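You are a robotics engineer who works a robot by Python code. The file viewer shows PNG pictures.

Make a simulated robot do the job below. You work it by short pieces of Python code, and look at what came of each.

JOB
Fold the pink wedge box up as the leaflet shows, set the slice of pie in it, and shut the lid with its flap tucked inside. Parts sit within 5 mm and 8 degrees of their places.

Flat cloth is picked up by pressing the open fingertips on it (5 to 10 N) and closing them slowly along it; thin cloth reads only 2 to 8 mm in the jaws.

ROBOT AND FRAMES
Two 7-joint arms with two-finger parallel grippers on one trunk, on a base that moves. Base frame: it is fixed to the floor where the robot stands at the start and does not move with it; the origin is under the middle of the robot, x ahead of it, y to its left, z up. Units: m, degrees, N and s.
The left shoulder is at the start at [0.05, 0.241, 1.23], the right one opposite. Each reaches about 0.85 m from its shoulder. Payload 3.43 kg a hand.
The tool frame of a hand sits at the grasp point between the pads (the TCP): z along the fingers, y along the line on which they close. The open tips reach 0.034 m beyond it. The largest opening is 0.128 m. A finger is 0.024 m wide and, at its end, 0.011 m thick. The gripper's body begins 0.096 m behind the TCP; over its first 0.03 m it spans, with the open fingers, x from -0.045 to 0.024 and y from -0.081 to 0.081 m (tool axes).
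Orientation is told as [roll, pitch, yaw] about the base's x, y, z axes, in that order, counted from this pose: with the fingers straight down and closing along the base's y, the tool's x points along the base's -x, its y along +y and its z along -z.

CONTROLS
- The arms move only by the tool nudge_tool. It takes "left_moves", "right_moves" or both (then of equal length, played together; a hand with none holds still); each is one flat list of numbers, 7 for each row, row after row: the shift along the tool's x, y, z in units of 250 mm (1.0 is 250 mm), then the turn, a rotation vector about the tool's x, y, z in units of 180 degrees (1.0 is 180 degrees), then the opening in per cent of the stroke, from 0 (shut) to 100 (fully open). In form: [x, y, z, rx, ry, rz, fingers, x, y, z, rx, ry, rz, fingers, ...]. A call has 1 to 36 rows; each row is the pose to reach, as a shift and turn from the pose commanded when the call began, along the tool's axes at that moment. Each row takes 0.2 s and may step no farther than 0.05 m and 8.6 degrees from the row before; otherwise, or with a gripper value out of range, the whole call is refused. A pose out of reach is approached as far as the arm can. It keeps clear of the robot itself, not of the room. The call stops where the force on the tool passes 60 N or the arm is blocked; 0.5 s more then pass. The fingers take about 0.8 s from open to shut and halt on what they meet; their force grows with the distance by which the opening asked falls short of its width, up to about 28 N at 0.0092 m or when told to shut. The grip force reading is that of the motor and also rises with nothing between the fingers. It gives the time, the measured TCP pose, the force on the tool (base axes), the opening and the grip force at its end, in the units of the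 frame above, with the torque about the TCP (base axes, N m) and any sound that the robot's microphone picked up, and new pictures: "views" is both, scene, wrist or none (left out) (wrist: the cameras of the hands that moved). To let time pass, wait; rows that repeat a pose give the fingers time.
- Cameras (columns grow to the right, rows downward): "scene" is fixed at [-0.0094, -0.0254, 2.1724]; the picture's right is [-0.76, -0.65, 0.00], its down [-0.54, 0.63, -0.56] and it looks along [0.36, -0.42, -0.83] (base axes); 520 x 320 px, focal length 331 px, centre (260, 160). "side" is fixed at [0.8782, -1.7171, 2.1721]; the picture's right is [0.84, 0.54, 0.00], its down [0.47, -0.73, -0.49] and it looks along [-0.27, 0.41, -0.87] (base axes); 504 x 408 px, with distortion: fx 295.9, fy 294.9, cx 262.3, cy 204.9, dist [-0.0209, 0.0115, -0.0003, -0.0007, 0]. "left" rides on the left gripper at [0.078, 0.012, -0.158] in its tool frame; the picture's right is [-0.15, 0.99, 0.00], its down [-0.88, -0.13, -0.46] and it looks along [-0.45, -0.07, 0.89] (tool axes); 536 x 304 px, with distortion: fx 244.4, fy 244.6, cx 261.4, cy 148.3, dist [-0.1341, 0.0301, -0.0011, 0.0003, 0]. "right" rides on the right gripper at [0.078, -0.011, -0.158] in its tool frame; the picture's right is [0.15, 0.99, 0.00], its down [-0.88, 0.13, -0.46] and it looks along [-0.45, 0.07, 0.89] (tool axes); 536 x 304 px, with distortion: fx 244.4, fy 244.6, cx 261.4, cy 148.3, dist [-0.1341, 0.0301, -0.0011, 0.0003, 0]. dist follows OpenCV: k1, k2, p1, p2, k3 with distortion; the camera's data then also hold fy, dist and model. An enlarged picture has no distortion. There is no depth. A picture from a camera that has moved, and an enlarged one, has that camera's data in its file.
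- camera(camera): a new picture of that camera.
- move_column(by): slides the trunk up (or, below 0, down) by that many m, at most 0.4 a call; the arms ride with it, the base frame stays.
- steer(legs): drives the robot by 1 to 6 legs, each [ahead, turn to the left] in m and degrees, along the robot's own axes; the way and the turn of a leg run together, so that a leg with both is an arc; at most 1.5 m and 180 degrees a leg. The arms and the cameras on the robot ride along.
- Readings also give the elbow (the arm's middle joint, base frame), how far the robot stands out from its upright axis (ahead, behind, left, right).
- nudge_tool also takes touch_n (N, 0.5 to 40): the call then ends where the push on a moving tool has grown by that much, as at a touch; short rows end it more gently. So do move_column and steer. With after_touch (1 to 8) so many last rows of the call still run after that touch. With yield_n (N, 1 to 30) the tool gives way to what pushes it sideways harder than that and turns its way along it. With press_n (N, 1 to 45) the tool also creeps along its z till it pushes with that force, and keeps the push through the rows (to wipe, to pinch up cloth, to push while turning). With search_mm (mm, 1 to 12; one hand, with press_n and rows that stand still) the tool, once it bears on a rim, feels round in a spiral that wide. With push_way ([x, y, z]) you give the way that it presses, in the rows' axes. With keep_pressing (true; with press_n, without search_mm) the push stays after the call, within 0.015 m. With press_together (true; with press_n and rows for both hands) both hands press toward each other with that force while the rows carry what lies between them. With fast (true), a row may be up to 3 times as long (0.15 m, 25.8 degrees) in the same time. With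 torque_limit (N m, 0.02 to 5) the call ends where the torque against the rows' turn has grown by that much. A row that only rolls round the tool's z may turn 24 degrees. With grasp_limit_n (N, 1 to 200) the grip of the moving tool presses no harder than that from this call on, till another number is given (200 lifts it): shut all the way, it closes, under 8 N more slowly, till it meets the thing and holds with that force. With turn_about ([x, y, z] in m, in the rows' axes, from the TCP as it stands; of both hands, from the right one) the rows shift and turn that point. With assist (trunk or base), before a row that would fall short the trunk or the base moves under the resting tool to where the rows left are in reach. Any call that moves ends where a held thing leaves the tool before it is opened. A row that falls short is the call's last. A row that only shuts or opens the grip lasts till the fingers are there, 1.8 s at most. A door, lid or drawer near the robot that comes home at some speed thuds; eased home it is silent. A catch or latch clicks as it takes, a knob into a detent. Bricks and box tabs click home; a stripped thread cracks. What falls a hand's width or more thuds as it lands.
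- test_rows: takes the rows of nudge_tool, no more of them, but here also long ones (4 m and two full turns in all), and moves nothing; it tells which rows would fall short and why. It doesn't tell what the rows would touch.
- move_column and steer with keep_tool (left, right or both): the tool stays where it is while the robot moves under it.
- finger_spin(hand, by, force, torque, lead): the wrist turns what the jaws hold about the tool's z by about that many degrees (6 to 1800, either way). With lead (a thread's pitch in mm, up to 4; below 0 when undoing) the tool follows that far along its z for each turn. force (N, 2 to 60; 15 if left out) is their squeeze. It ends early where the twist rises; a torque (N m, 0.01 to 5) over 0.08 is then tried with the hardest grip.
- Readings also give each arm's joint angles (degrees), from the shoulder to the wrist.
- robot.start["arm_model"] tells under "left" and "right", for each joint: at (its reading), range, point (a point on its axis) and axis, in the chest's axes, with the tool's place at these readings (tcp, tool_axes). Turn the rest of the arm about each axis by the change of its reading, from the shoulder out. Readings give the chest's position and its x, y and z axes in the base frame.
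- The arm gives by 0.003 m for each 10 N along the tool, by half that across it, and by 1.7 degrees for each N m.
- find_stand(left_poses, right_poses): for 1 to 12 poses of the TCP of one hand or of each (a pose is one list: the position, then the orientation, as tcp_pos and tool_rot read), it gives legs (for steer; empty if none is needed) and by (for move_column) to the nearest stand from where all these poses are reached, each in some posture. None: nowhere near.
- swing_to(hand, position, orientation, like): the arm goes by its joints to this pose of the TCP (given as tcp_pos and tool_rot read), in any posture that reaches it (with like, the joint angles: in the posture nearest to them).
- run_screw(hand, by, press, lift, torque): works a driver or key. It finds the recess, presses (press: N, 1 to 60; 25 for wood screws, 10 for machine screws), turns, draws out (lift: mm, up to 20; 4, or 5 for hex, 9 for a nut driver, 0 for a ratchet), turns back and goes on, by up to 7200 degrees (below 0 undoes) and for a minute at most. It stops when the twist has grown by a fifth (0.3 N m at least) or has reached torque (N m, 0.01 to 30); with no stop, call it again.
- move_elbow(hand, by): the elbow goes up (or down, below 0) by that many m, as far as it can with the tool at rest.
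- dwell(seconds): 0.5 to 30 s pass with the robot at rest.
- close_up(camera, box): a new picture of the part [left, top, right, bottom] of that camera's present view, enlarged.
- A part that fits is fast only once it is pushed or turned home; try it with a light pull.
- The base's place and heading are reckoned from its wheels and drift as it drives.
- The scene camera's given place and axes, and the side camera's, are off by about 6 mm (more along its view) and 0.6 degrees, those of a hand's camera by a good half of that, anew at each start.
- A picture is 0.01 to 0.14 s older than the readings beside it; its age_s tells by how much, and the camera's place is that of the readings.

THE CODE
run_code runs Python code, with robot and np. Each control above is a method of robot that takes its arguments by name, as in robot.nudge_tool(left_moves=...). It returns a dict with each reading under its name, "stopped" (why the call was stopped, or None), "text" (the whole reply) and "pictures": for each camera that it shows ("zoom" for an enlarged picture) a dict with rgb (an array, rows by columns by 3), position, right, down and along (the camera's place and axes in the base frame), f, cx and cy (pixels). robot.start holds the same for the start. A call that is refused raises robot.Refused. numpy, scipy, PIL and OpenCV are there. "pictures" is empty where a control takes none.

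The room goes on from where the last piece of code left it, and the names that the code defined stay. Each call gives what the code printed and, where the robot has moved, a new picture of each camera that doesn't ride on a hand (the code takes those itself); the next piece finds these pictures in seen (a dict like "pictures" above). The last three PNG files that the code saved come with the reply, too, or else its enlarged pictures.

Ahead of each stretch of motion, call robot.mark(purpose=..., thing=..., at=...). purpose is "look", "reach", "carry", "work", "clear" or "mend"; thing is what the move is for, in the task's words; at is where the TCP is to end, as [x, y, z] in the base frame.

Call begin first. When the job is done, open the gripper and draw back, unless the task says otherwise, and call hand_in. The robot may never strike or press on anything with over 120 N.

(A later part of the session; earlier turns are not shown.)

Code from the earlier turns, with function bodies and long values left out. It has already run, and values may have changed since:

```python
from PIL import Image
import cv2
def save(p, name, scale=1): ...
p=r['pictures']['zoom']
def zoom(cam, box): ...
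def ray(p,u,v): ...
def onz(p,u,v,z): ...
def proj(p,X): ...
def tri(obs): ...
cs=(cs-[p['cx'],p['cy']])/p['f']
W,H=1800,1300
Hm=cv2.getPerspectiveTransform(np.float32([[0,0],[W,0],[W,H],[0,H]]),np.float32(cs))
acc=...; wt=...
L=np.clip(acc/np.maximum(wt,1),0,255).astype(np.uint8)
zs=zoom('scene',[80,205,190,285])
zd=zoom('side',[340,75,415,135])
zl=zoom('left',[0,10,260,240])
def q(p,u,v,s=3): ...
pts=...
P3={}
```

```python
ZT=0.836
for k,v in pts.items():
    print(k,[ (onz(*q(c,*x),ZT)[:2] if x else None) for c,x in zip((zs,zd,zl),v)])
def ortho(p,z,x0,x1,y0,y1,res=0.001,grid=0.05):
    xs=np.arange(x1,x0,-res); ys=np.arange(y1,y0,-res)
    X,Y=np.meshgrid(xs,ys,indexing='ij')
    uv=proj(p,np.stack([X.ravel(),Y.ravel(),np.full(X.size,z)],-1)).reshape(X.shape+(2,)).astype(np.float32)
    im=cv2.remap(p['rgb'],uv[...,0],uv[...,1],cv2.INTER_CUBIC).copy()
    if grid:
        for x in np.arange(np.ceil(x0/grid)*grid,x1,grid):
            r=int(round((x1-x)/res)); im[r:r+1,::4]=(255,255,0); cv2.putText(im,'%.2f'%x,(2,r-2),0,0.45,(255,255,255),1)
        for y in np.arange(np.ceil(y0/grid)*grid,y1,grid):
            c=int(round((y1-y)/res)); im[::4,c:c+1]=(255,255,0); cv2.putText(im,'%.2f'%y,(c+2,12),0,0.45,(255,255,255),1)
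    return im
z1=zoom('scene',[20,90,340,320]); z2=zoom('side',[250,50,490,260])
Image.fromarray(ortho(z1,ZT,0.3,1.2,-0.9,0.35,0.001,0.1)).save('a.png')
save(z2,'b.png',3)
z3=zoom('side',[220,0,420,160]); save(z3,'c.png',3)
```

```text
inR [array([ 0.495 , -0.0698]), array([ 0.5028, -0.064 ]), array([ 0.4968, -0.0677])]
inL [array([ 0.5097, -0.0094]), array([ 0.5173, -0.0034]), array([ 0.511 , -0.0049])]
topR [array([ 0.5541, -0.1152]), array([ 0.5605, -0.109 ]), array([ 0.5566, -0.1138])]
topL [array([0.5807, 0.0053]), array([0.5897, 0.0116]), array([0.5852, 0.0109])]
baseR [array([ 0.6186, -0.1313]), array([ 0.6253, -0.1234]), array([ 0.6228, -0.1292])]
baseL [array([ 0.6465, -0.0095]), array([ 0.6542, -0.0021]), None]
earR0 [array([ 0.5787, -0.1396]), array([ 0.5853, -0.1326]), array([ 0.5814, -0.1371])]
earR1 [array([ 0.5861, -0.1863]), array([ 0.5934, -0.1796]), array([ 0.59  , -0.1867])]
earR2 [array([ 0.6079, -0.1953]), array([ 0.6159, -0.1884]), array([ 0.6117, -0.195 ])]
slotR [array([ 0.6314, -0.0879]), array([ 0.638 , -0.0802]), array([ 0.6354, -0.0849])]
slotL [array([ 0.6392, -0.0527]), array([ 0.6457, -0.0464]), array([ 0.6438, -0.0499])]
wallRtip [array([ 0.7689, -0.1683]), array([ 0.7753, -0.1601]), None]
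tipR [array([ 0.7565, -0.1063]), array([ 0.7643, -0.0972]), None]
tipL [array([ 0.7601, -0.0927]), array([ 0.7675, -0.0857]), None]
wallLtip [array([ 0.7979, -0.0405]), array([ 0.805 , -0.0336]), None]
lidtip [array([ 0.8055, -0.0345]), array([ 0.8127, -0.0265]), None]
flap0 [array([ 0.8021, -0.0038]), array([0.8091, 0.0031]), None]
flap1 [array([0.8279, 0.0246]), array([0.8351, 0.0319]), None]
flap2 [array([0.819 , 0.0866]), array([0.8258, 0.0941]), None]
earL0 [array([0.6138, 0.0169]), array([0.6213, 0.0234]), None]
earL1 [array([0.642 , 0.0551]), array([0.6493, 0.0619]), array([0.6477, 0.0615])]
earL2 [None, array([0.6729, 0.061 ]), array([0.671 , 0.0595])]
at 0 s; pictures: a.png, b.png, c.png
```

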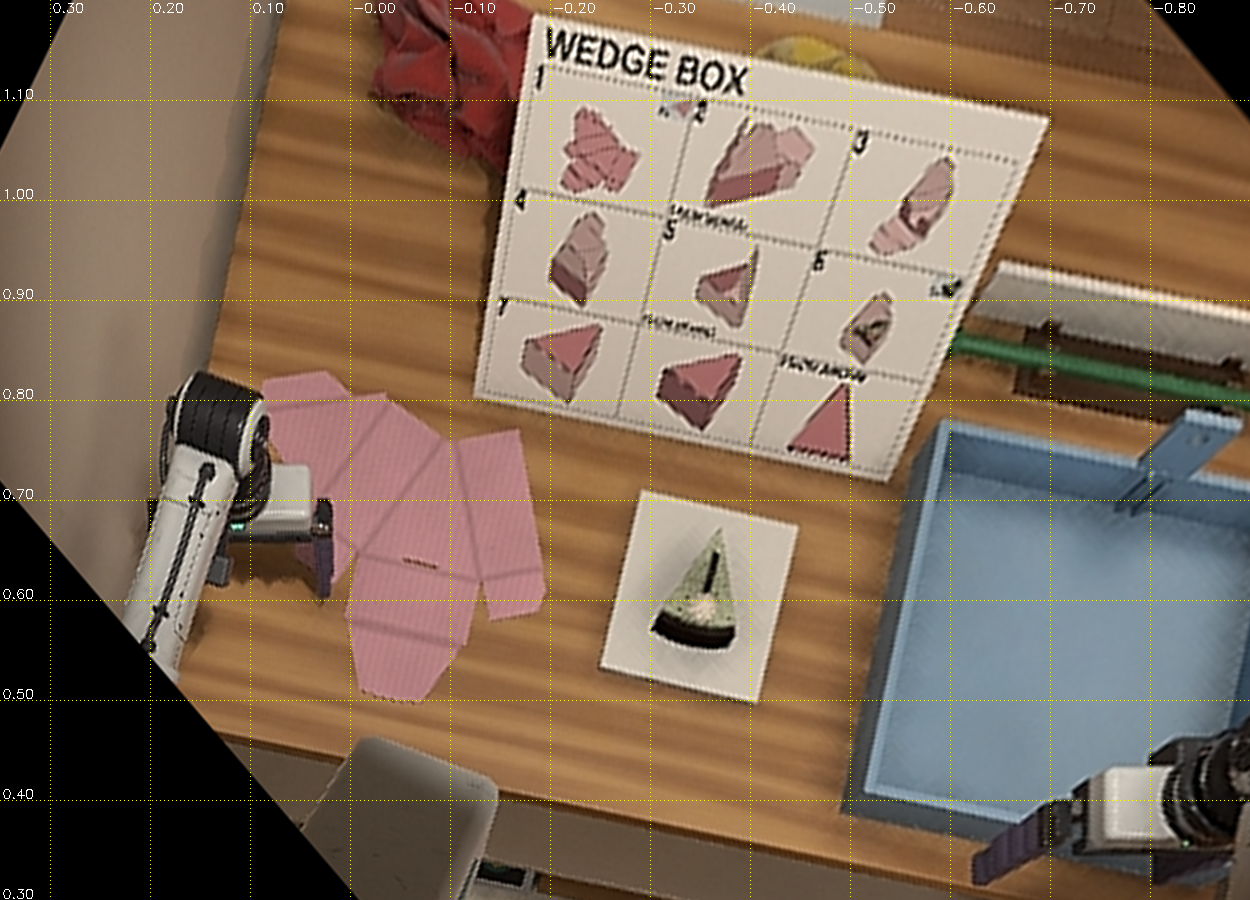

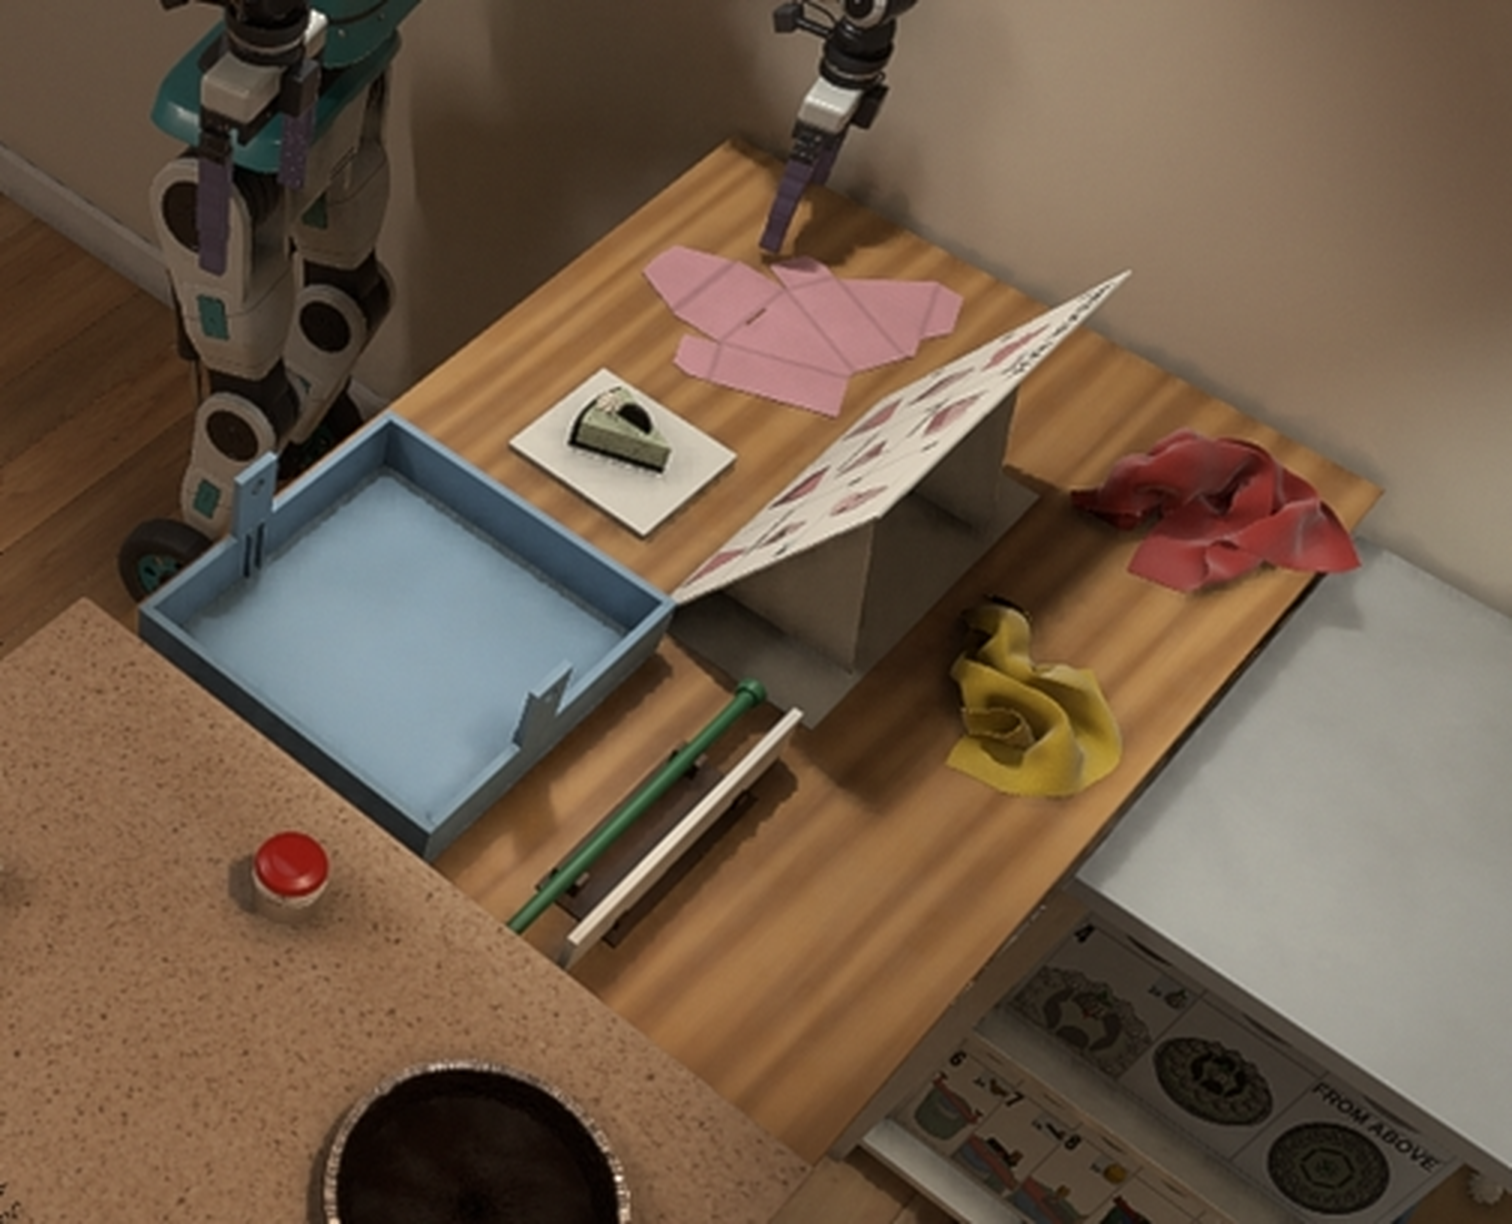

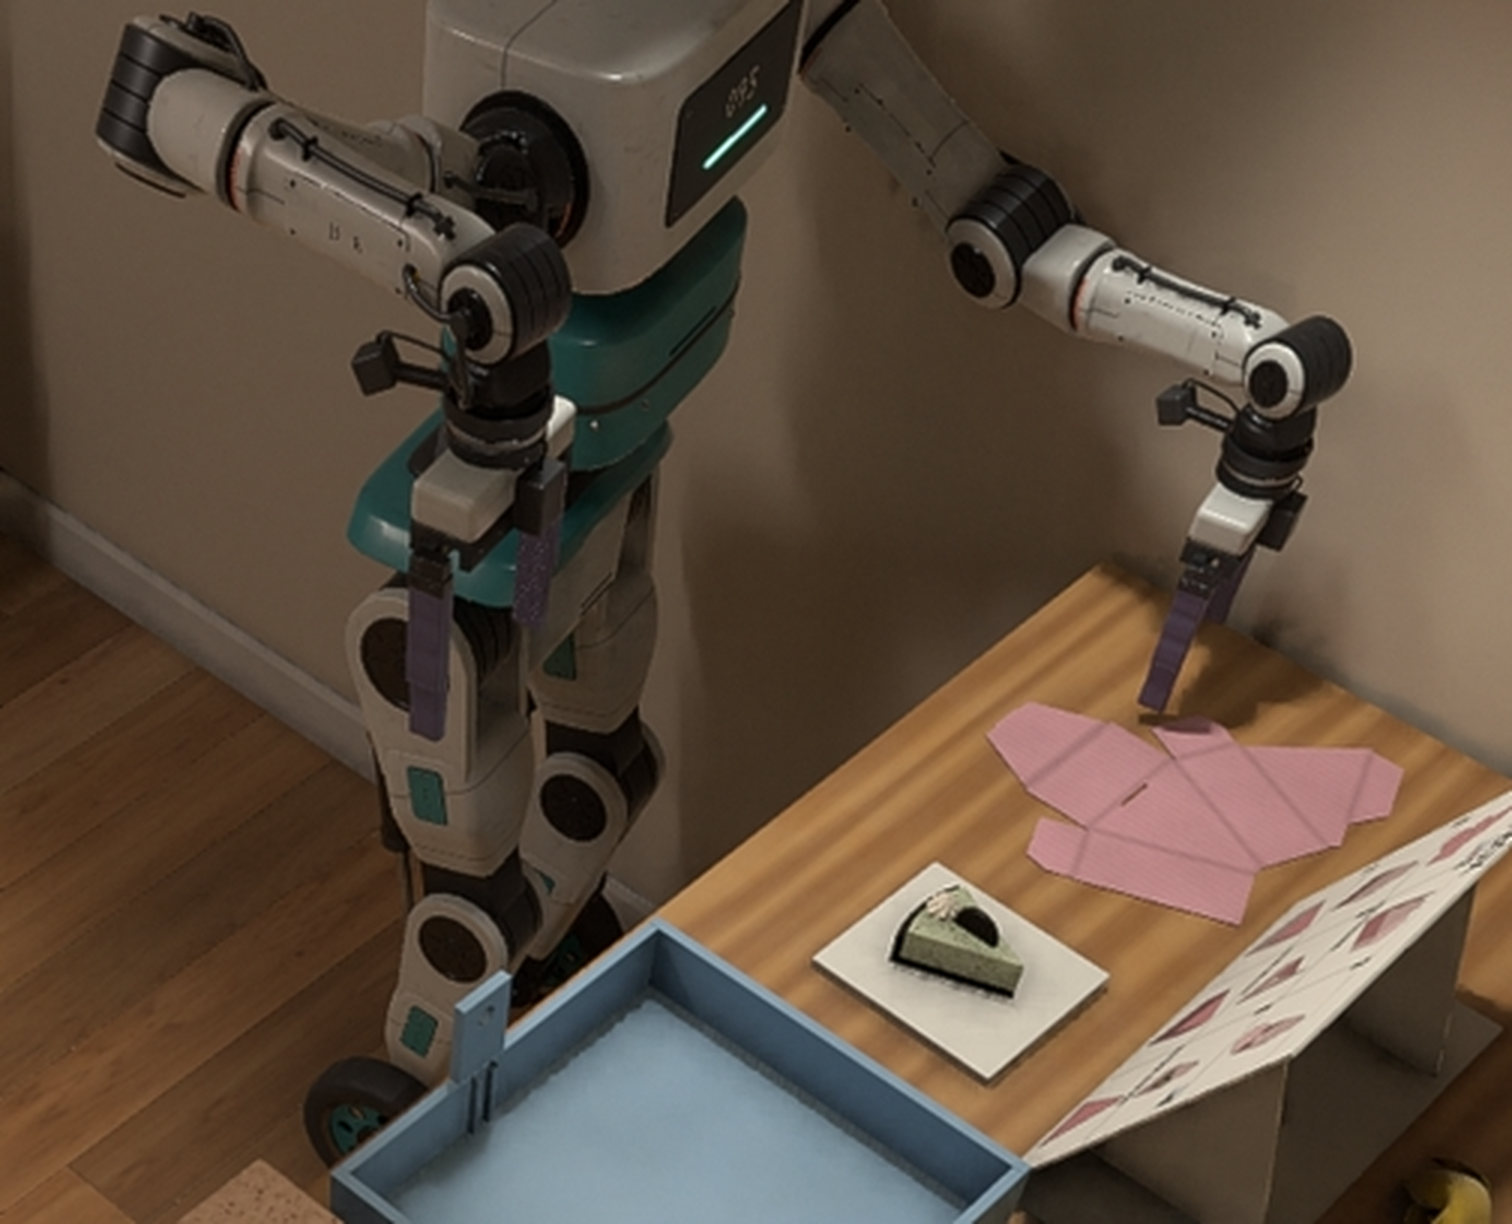

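```python
z4=zoom('side',[210,50,350,175]); 
def gam(p,g=0.6):
    return (255*(p['rgb']/255.)**g).astype(np.uint8)
Image.fromarray(gam(z4)).resize((1512,1224),Image.LANCZOS).save('a.png')
z5=zoom('left',[320,85,420,175]); Image.fromarray(gam(z5)).resize((1072,612),Image.LANCZOS).save('b.png')
z6=zoom('side',[255,25,300,75]); Image.fromarray(gam(z6)).resize((1008,816),Image.LANCZOS).save('c.png')
r=robot.test_rows(left_moves=[0,-0.4,-0.2,0,0,0,100]); print(r)
```

```text
{'stopped': None, 'text': 'every row is in reach', 'every row is in reach': '', 'pictures': {}}
at 0 s; pictures: scene, side, a.png, b.png, c.png
```

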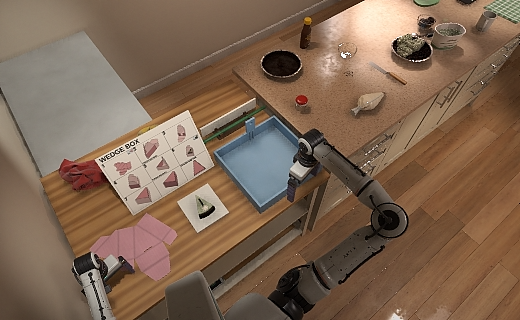

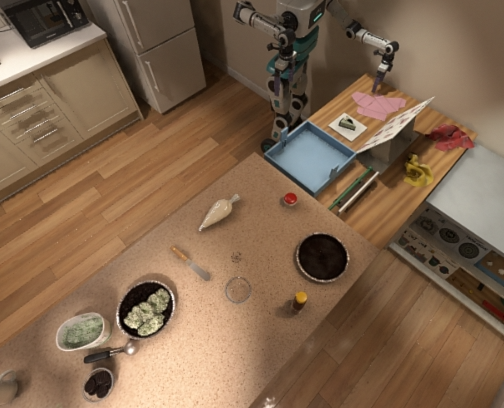

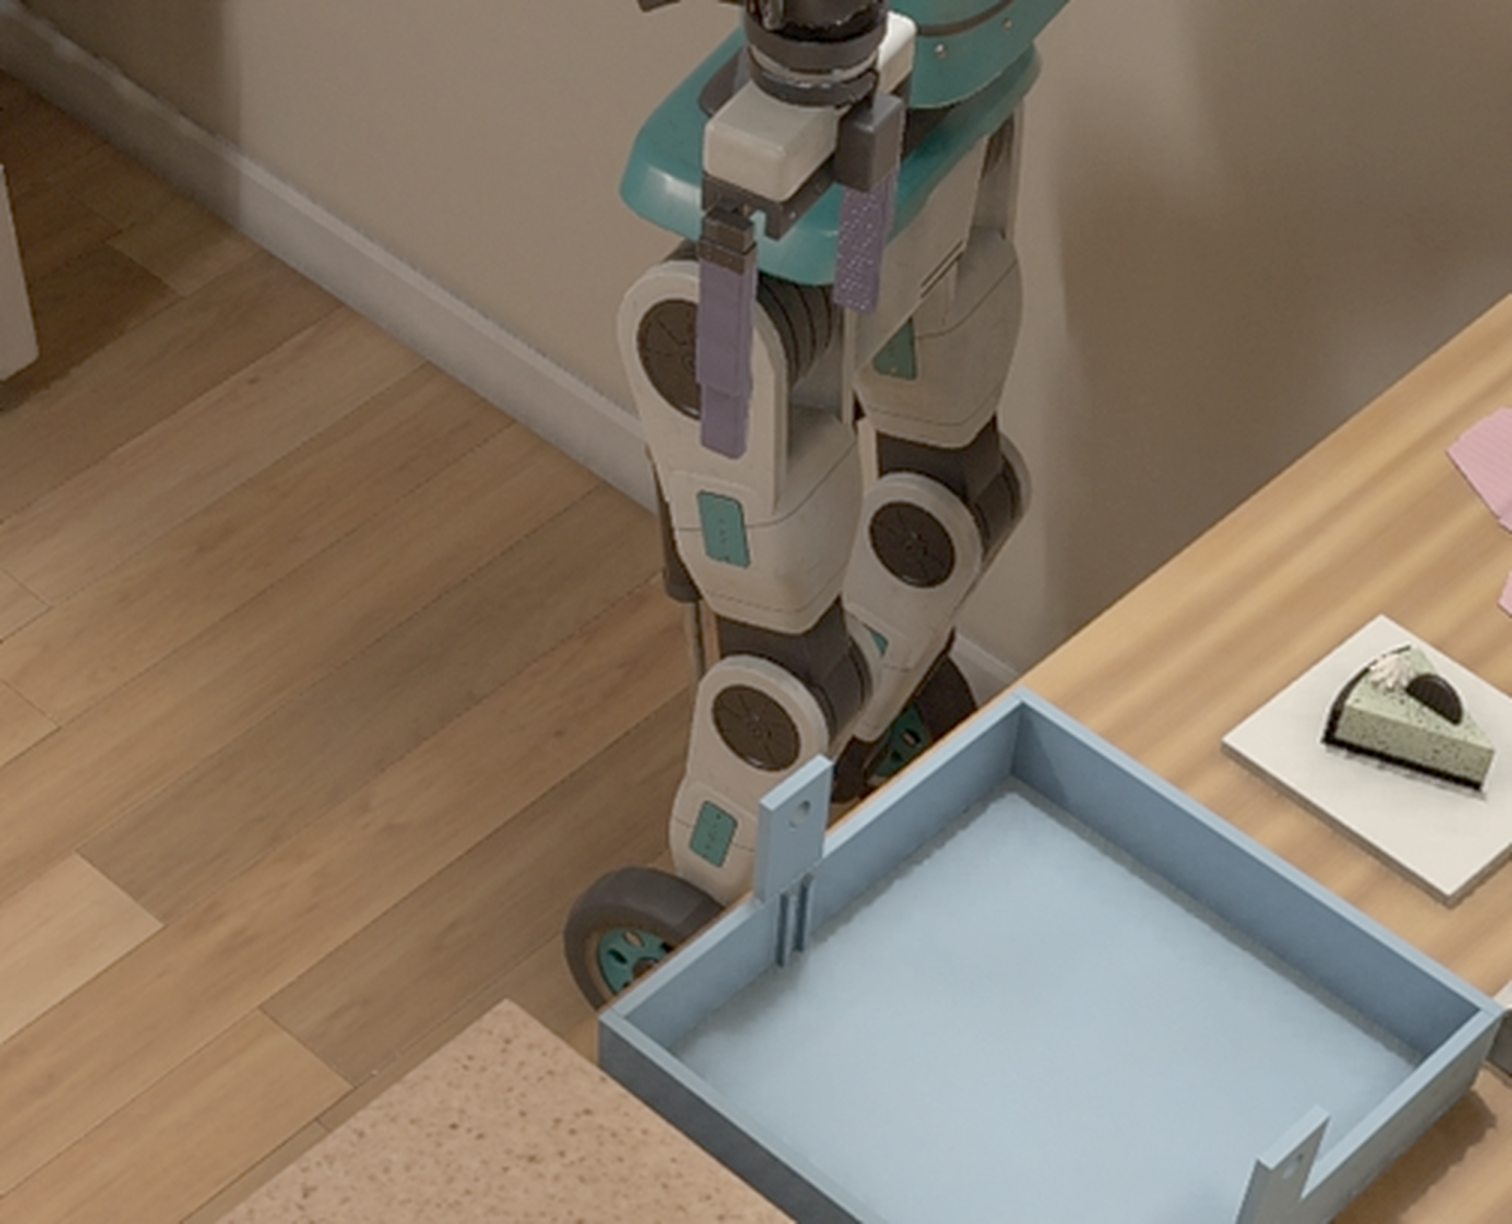

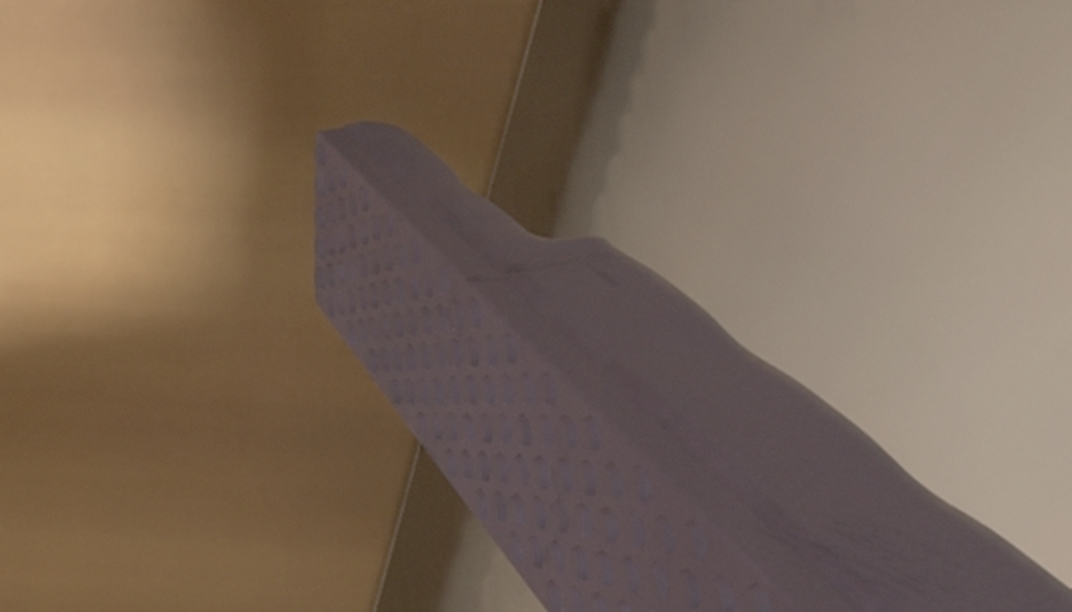

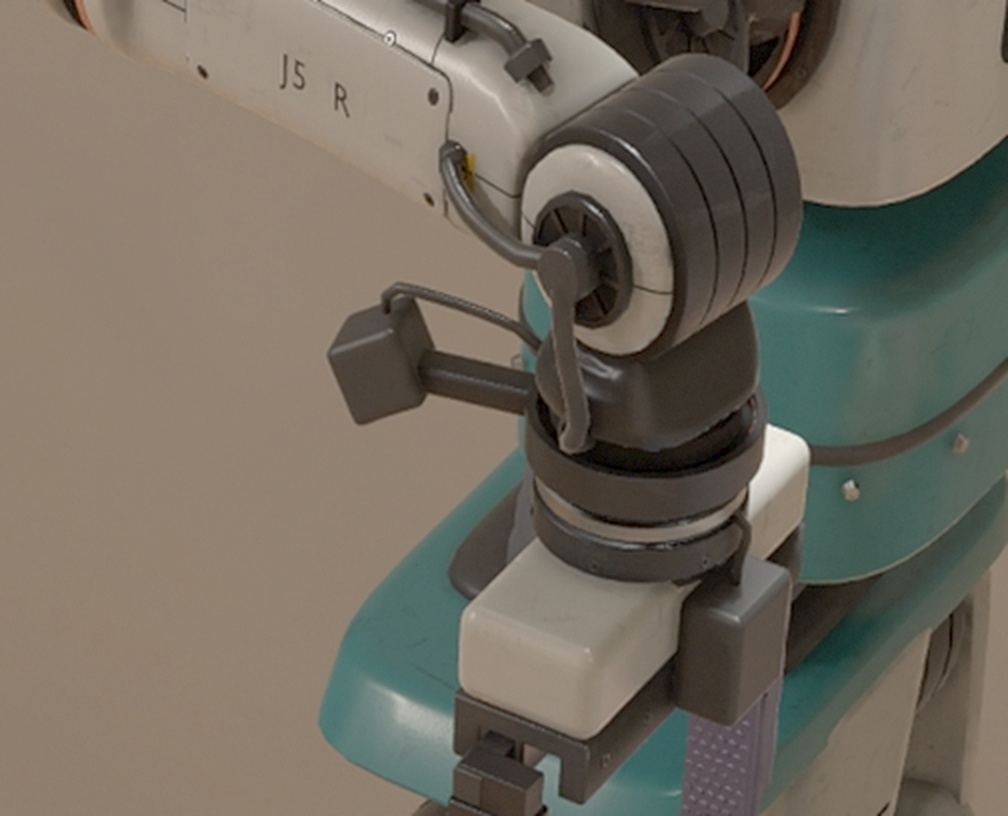

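```python
for uv in [(0,68),(240,228),(650,510)]:
    print('skirting foot',onz(*q(z4,*uv),0.0))
for uv in [(728,140),(1385,490),(395,412),(1075,878)]:
    print('table',onz(*q(z2,*uv),0.835))
for uv in [(1585,10),(1480,410),(1390,730)]:
    print('table left edge (hand cam)',onz(*q(zl,*uv),0.835))
zp=zoom('scene',[172,178,236,236]); save(zp,'a.png',3)
zq=zoom('side',[324,108,372,144]); save(zq,'b.png',3)
r = robot.camera(camera='right'); pr=r['pictures']['right']; save(pr,'c.png',2)
```

```text
skirting foot [-1.5002  0.6355  0.    ]
skirting foot [-1.0749  0.5519  0.    ]
skirting foot [-0.419   0.4129  0.    ]
table [0.4924 0.2075 0.835 ]
table [1.2957 0.0545 0.835 ]
table [ 0.3718 -0.4118  0.835 ]
table [ 1.1718 -0.5884  0.835 ]
table left edge (hand cam) [0.5249 0.2173 0.835 ]
table left edge (hand cam) [0.6132 0.1995 0.835 ]
table left edge (hand cam) [0.7186 0.1763 0.835 ]
at 0 s; pictures: a.png, b.png, c.png
```

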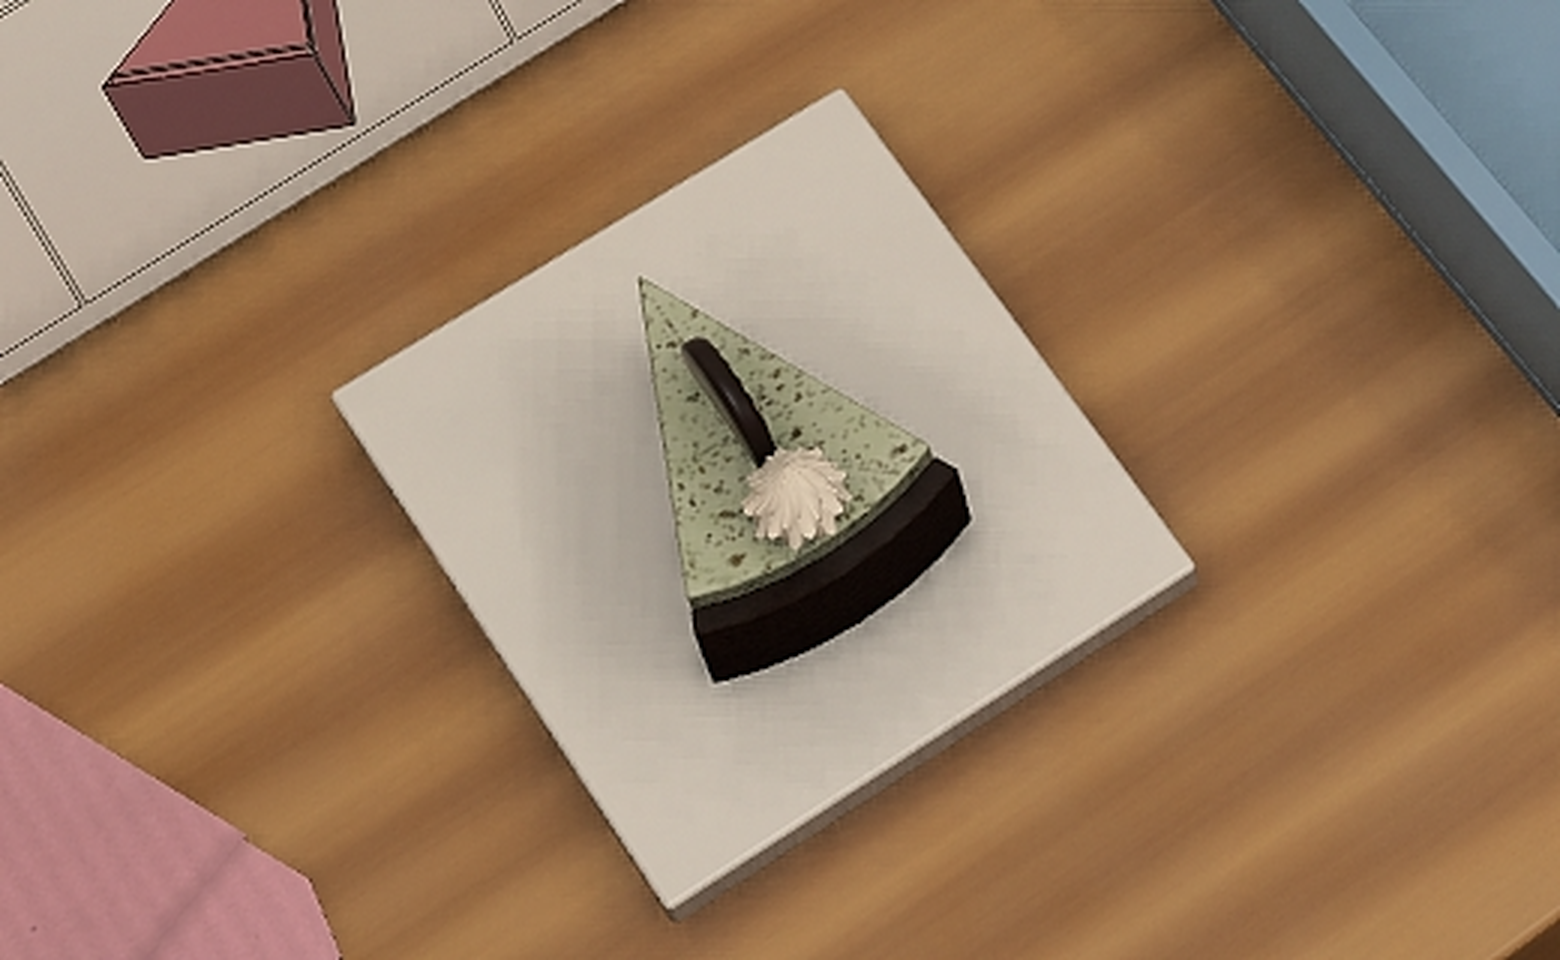

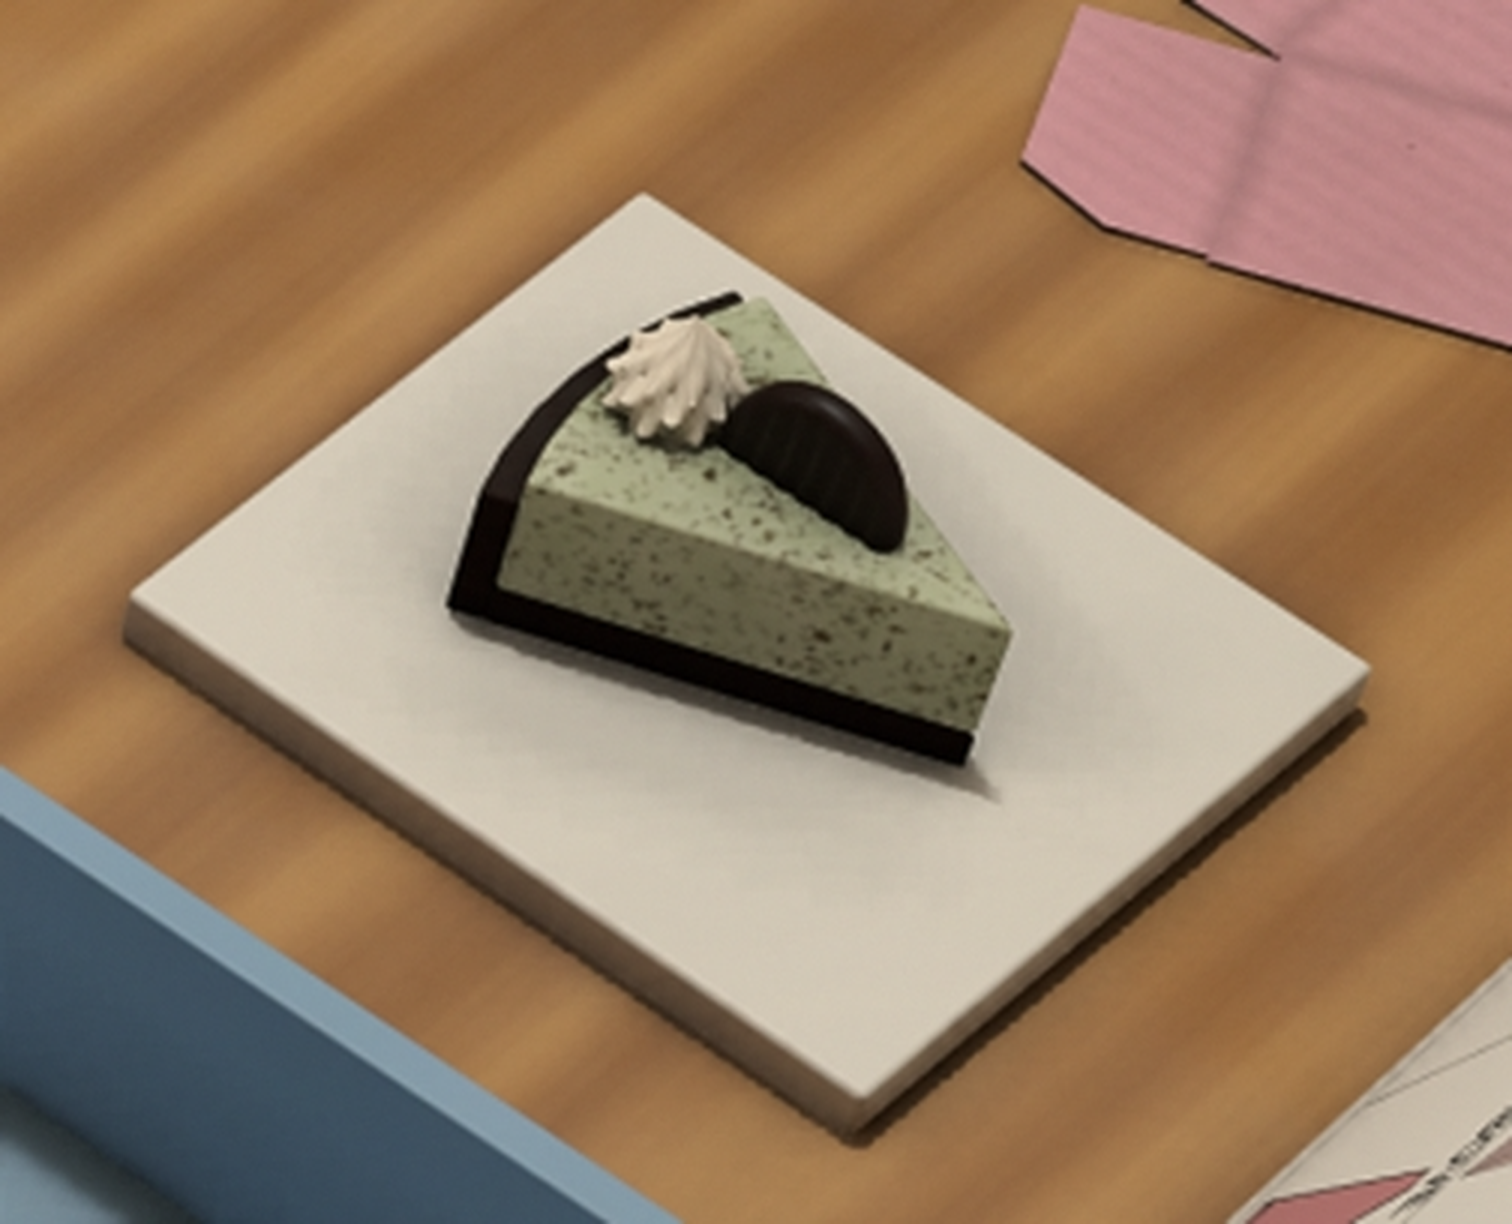

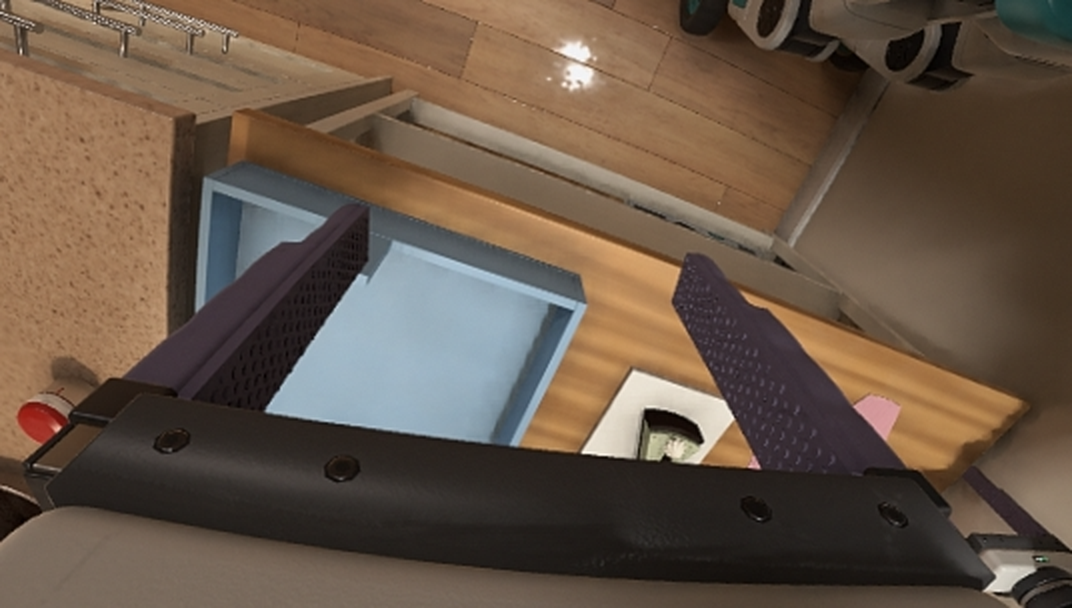

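```python
pp={'tipTop':((640,277),(1012,632)),'fillR':((931,447),(526,484)),'fillL':((688,597),(763,297)),
'crustRtop':((958,468),(481,496)),'crustRbot':((971,518),(447,606)),'crustLtop':((693,624),(735,292)),
'plateFL':((333,396),(1370,667)),'plateFR':((842,90),(862,1097)),'plateBR':((1195,567),(132,594)),'plateBL':((672,908),(644,192)),
'cookieF':((692,345),(890,548)),'ear':((308,877),(1103,225))}
PP={}
for k,(a,b) in pp.items():
    X,e=tri([q(zp,*a),q(zq,*b)]); PP[k]=X; print(k,X,np.round(e,4))
print('tipbot',onz(*q(zq,964,766),0.846),onz(*q(zq,447,606),0.846), onz(*q(zp,714,682),0.846), onz(*q(zp,971,518),0.846))
print('knee R',tri([q(z4,757,720),q(pr,768,15,2)]))
print('knee L',tri([q(z4,912,543),q(pr,905,50,2)]))
print('wheel',onz(*q(z4,645,975),0.1), onz(*q(pr,700,35,2),0.1))
for uv in [(1030,405),(232,110)]: print('table',onz(*q(pr,*uv,2),0.835))
print('counter',onz(*q(pr,193,113,2),0.92))
for uv in [(775,232),(860,80),(415,93)]: print('floor',onz(*q(pr,*uv,2),0.0))
print('leaflet TL',tri([q(p,185,302,2),q(z2,1130,270)]),'TR',tri([q(p,706,27,2),q(z2,878,518)]),'BL',onz(*q(zs,762,127),0.84))
```

```text
tipTop [ 0.6509 -0.3559  0.8844] [0.0045 0.0045]
fillR [ 0.5572 -0.3707  0.8844] [0.0044 0.0044]
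fillL [ 0.5743 -0.3006  0.8843] [0.0043 0.0043]
crustRtop [ 0.55   -0.3725  0.8789] [0.0044 0.0044]
crustRbot [ 0.5498 -0.3722  0.8496] [0.0046 0.0046]
crustLtop [ 0.5689 -0.2974  0.8804] [0.0035 0.0035]
plateFL [ 0.7064 -0.2872  0.847 ] [0.0046 0.0046]
plateFR [ 0.6697 -0.4419  0.848 ] [0.0046 0.0046]
plateBR [ 0.4962 -0.4009  0.8477] [0.0049 0.0049]
plateBL [ 0.5325 -0.2464  0.8471] [0.0052 0.0052]
cookieF [ 0.6237 -0.3506  0.887 ] [0.0036 0.0036]
ear [ 0.6125 -0.1935  0.8376] [0.0043 0.0043]
tipbot [ 0.6545 -0.3491  0.846 ] [ 0.5526 -0.3654  0.846 ] [ 0.5647 -0.2983  0.846 ] [ 0.5469 -0.3749  0.846 ]
knee R (array([ 0.0478, -0.1771,  0.435 ]), [0.0011527563924855974, 0.0011527563924855141])
knee L (array([0.0384, 0.1128, 0.4025]), [0.0038244057636034725, 0.003824405763603412])
wheel [-0.0303 -0.2131  0.1   ] [ 0.0705 -0.1766  0.1   ]
table [0.4961 0.2359 0.835 ]
table [ 0.2636 -0.8508  0.835 ]
counter [ 0.2547 -0.8373  0.92  ]
floor [0.5291 0.2302 0.    ]
floor [0.0778 0.32   0.    ]
floor [ 0.3099 -0.8331  0.    ]
leaflet TL (array([ 0.9498, -0.1523,  1.103 ]), [0.0026125472144045213, 0.002612547214404046]) TR (array([ 0.8645, -0.5646,  1.103 ]), [0.0032017221445859037, 0.0032017221445859714]) BL [ 0.7995 -0.1231  0.84  ]
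at 0 s; pictures: none, as the robot has not moved
```

```python
from scipy.spatial.transform import Rotation as Rot, Slerp
from scipy.optimize import least_squares
AM=robot.start['arm_model']
R0=np.diag([-1.,1,-1])
def rpy2R(rpy): return Rot.from_euler('xyz',rpy,degrees=True).as_matrix()@R0
def R2rpy(R): return Rot.from_matrix(R@R0.T).as_euler('xyz',degrees=True)
def unit(v): v=np.array(v,float); return v/np.linalg.norm(v)
def rv(ax,deg): 
    ax=unit(ax); t=np.radians(deg); K=np.array([[0,-ax[2],ax[1]],[ax[2],0,-ax[0]],[-ax[1],ax[0],0]])
    return np.eye(3)+np.sin(t)*K+(1-np.cos(t))*K@K
Z=np.array([0,0,1.])
_M={h:dict(at=np.array(AM[h]['at']),P=np.array(AM[h]['point']),A=np.array([unit(a) for a in AM[h]['axis']]),tcp=np.array(AM[h]['tcp']),R=Rot.from_matrix(np.array(AM[h]['tool_axes']).T).as_matrix(),rg=np.array(AM[h]['range'])) for h in AM}
def fk(h,qq):
    m=_M[h]; R=np.eye(3); t=np.zeros(3); P=[];A=[]
    for i in range(7):
        P.append(R@m['P'][i]+t); A.append(R@m['A'][i])
        Ri=rv(m['A'][i],qq[i]-m['at'][i]); ti=m['P'][i]-Ri@m['P'][i]
        t=R@ti+t; R=R@Ri
    return R@m['tcp']+t, R@m['R'], np.array(P), np.array(A)
def ik(h,pos,R,q0,chest,iters=60,margin=3):
    cp,cR=chest; pos=cR.T@(pos-cp); R=cR.T@R; qq=np.array(q0,float); rg=_M[h]['rg']
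    for it in range(iters):
        p_,R_,P,A=fk(h,qq)
        e=np.r_[pos-p_,0.25*Rot.from_matrix(R@R_.T).as_rotvec()]
        if np.linalg.norm(e)<2e-4: break
        J=np.vstack([np.cross(A,p_-P).T,0.25*A.T]); act=np.ones(7,bool)
        for _ in range(3):
            Ja=J*act; dq=Ja.T@np.linalg.solve(Ja@Ja.T+4e-4*np.eye(6),e)
            bad=((qq<=rg[:,0]+margin+1e-6)&(dq<0))|((qq>=rg[:,1]-margin-1e-6)&(dq>0))
            if not bad.any(): break
            act&=~bad
        dq=np.degrees(dq); dq*=min(1,10/max(1e-9,abs(dq).max()))
        qq=np.clip(qq+dq,rg[:,0]+margin,rg[:,1]-margin)
    return qq,np.linalg.norm(e),(cR@P.T).T+cp
def mkchest(x,y,hd,z=1.2295): return (np.array([x,y,z]),rv(Z,hd))
def Ryz(y,z):
    z=unit(z); y=np.array(y,float); y=unit(y-z*(y@z)); return np.stack([np.cross(y,z),y,z],1)
def Rxz(x,z):
    z=unit(z); x=np.array(x,float); x=unit(x-z*(x@z)); return np.stack([x,np.cross(z,x),z],1)
TU=rv(Z,-11.8)@np.array([1.,0,0]); TV=rv(Z,-11.8)@np.array([0,1.,0]); WALLV=0.33
# blank shape in the box frame
Q={k:np.mean([onz(*q(c,*x),0.837)[:2]-(off) for c,x,off in zip((zs,zd),v[:2],(np.array([-0.004,-0.002]),np.array([0.0035,0.004]))) if x],0) for k,v in pts.items()}
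O2=(Q['baseL']+Q['baseR'])/2; d=(Q['tipL']+Q['tipR'])/2-(Q['inL']+Q['inR'])/2; yaw=np.degrees(np.arctan2(d[1],d[0])); print(O2,yaw)
Rb=rv(Z,yaw)[:2,:2]
QB={k:Rb.T@(v-O2) for k,v in Q.items()}
al=np.radians(23.5); tL=np.array([np.cos(al),-np.sin(al)]); nL=np.array([np.sin(al),np.cos(al)])
for k,v in QB.items():
    w=v*[1,-1] if 'R' in k else v
    print(k,np.round(v*1000,1),' s,n',np.round(1000*np.array([(w-[0,0.0625])@tL,(w-[0,0.0625])@nL]),1))
for nm,uv in (('lidcorner',(1250,471)),('lidback',(903,463)),('flap3',(1246,477))):
    w=Rb.T@(onz(*q(zd,*uv),0.837)[:2]-[0.0035,0.004]-O2); print(nm,np.round(1000*np.array([(w-[0,0.0625])@tL,(w-[0,0.0625])@nL]),1))
```

```text
[ 0.6363 -0.0682] -12.942454586278684
inR [-133.6  -31.1]  s,n [-110.   -82.1]
inL [-132.9   31.2]  s,n [-109.4  -81.7]
topR [-66.6 -62. ]  s,n [-60.9 -27. ]
topL [-66.4  61.6]  s,n [-60.5 -27.3]
baseR [ -0.2 -62.4]  s,n [-0.2 -0.2]
baseL [ 0.2 62.4]  s,n [ 0.3 -0. ]
earR0 [-37.2 -79.8]  s,n [-41.   1.]
earR1 [ -19.1 -123.7]  s,n [-42.   48.5]
earR2 [   4.4 -127.5]  s,n [-21.9  61.3]
slotR [  2.5 -17.4]  s,n [ 20.3 -40.4]
slotL [ 2.3 18. ]  s,n [ 19.9 -39.9]
wallRtip [154.2 -64.7]  s,n [140.6  63.5]
tipR [128.9  -6.4]  s,n [140.5  -0. ]
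tipL [129.3   6.6]  s,n [140.9   0.3]
wallLtip [154.4  65.8]  s,n [140.3  64.6]
lidtip [160.3  73.9]  s,n [142.5  74.4]
flap0 [150.2 102.4]  s,n [121.8  96.5]
flap1 [169.  136.1]  s,n [125.6 134.9]
flap2 [146.2 194.5]  s,n [ 81.5 179.4]
earL0 [-37.5  80.3]  s,n [-41.5   1.3]
earL1 [-18.8 124. ]  s,n [-41.7  48.9]
earL2 [  4.7 128.1]  s,n [-21.9  62. ]
lidcorner [ 50.5 168.7]
lidback [ 7.1 63.8]
flap3 [ 52.5 165.8]
at 0 s; pictures: none, as the robot has not moved
```

```python
class BF:
    def __init__(s,O,yaw): s.O=np.array(O,float); s.yaw=yaw; s.R=rv(Z,yaw)
    def p(s,v): return s.O+np.array(v,float)@s.R.T
    def d(s,v): return np.array(v,float)@s.R.T
    def inv(s,X): return (np.array(X)-s.O)@s.R
B=BF([0.6363,-0.0682,0.8365],-12.94)
ca,sa=np.cos(al),np.sin(al)
tL=np.array([ca,-sa,0]); nL=np.array([sa,ca,0]); tR=np.array([ca,sa,0]); nR=np.array([sa,-ca,0])
CL=np.array([0,0.0625,0]); CR=np.array([0,-0.0625,0]); EA=np.array([1.,0,0]); EB=np.array([0,1.,0])
def pL(s,n,h=0): return CL+s*tL+n*nL+h*Z
def pR(s,n,h=0): return CR+s*tR+n*nR+h*Z
def lean(dirn,deg): return -(Z*np.cos(np.radians(deg))+unit(dirn)*np.sin(np.radians(deg)))  # tool z when the hand leans toward dirn
def tp(tip,R): return (np.array(tip)-0.034*R[:,2],R)
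keysL=[tp(pL(-0.008,0.04),Ryz(nL,-Z)),tp(pL(-0.008,-0.035,0.045),Ryz(nL,-Z)),tp([0.015,0,0],Ryz(EB,lean(-EA,45))),tp([-0.11,0,0],Ryz(EB,-Z)@rv(Z,90)),tp([0,0,0.13],Ryz(EA,lean(-EA,15))),tp([0.03,0,0.03],Ryz(EA,-Z))]
keysR=[tp(pL(0.035,-0.06),Rxz(-nL,lean(-nL,40))),tp(pR(0.06,0.04),Ryz(-nR,-Z)),tp(pR(0.06,-0.035,0.045),Ryz(-nR,-Z)),tp(pR(0.10,0),Ryz(-nR,lean(tR,25))),tp(B.inv([0.59,-0.342,0.86]),Ryz(EB,-Z)),tp([0.05,0,0.1],Ryz(EB,-Z))]
def evalstand(u,v,hd,z=1.2295,verbose=False):
    xy=u*TU+v*TV; ch=mkchest(xy[0],xy[1],hd-11.8,z); out=[]
    for h,keys,q0 in (('left',keysL,_M['left']['at']),('right',keysR,[50,50,-50,60,80,-85,0])):
        qq=q0; s=''
        for pos,R in keys:
            qq,e,P=ik(h,B.p(pos),B.R@R,qq,ch)
            s+=' [%s J4=%3.0f%s]'%('ok' if e<1e-3 else 'X%.0f'%(e*1000),qq[3],' w%.0f'%(1000*(WALLV-0.06-P[3]@TV)) if h=='left' else '')
            if verbose: print(h,np.round(qq),P[3])
        out.append(s)
    print(u,v,hd,np.round(xy[:2],2),'\n  L',out[0],'\n  R',out[1])
for st in [(0.15,0,0),(0.2,-0.05,0),(0.2,-0.05,15),(0.18,-0.1,15),(0.18,-0.1,25),(0.2,-0.15,25),(0.22,-0.2,30),(0.17,-0.05,25)]:
    evalstand(*st)
```

```text
0.15 0 0 [ 0.15 -0.03] 
  L  [ok J4= 87 w-46] [ok J4= 94 w-51] [ok J4=112 w-72] [ok J4=108 w-84] [ok J4=104 w-71] [ok J4= 75 w-31] 
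  R  [ok J4= 96] [ok J4= 51] [ok J4= 51] [X85 J4= 12] [ok J4= 90] [ok J4= 48]
0.2 -0.05 0 [ 0.19 -0.09] 
  L  [ok J4=102 w-67] [ok J4=109 w-63] [ok J4=125 w-77] [ok J4=123 w-88] [ok J4=120 w-76] [ok J4= 94 w-47] 
  R  [ok J4=101] [ok J4= 60] [ok J4= 56] [X75 J4= 22] [ok J4=102] [ok J4= 54]
0.2 -0.05 15 [ 0.19 -0.09] 
  L  [ok J4= 84 w-12] [ok J4= 93 w-30] [ok J4=114 w-49] [ok J4=109 w-74] [ok J4=105 w-62] [ok J4= 75 w-15] 
  R  [ok J4=115] [ok J4= 82] [ok J4= 79] [X28 J4=  5] [X187 J4=  5] [X84 J4=  5]
0.18 -0.1 15 [ 0.16 -0.13] 
  L  [ok J4= 79 w37] [ok J4= 90 w3] [ok J4=114 w-11] [ok J4=108 w-50] [ok J4=103 w-37] [ok J4= 72 w17] 
  R  [ok J4=105] [ok J4= 67] [ok J4= 61] [X60 J4=  5] [X165 J4=  5] [X65 J4=  5]
0.18 -0.1 25 [ 0.16 -0.13] 
  L  [ok J4= 64 w57] [ok J4= 78 w42] [ok J4=106 w36] [ok J4= 99 w-23] [ok J4= 93 w-9] [ok J4= 56 w59] 
  R  [ok J4=114] [ok J4= 81] [ok J4= 76] [X29 J4= 15] [ok J4=119] [ok J4= 75]
0.2 -0.15 25 [ 0.17 -0.19] 
  L  [ok J4= 69 w76] [ok J4= 84 w47] [ok J4=111 w49] [ok J4=105 w-14] [ok J4=100 w-2] [ok J4= 66 w59] 
  R  [ok J4=110] [ok J4= 76] [ok J4= 68] [X40 J4= 15] [ok J4=119] [ok J4= 66]
0.22 -0.2 30 [ 0.17 -0.24] 
  L  [ok J4= 65 w109] [ok J4= 83 w83] [ok J4=111 w102] [ok J4=105 w21] [ok J4= 99 w31] [ok J4= 66 w91] 
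  R  [ok J4=109] [ok J4= 76] [ok J4= 65] [X40 J4=  5] [X207 J4=  5] [X57 J4=  5]
0.17 -0.05 25 [ 0.16 -0.08] 
  L  [ok J4= 60 w37] [ok J4= 72 w37] [ok J4=101 w23] [ok J4= 93 w-29] [ok J4= 87 w-15] [ok J4= 47 w58] 
  R  [ok J4=118] [ok J4= 87] [ok J4= 85] [X14 J4=  5] [X194 J4=  5] [X94 J4=  5]
at 0 s; pictures: none, as the robot has not moved
```

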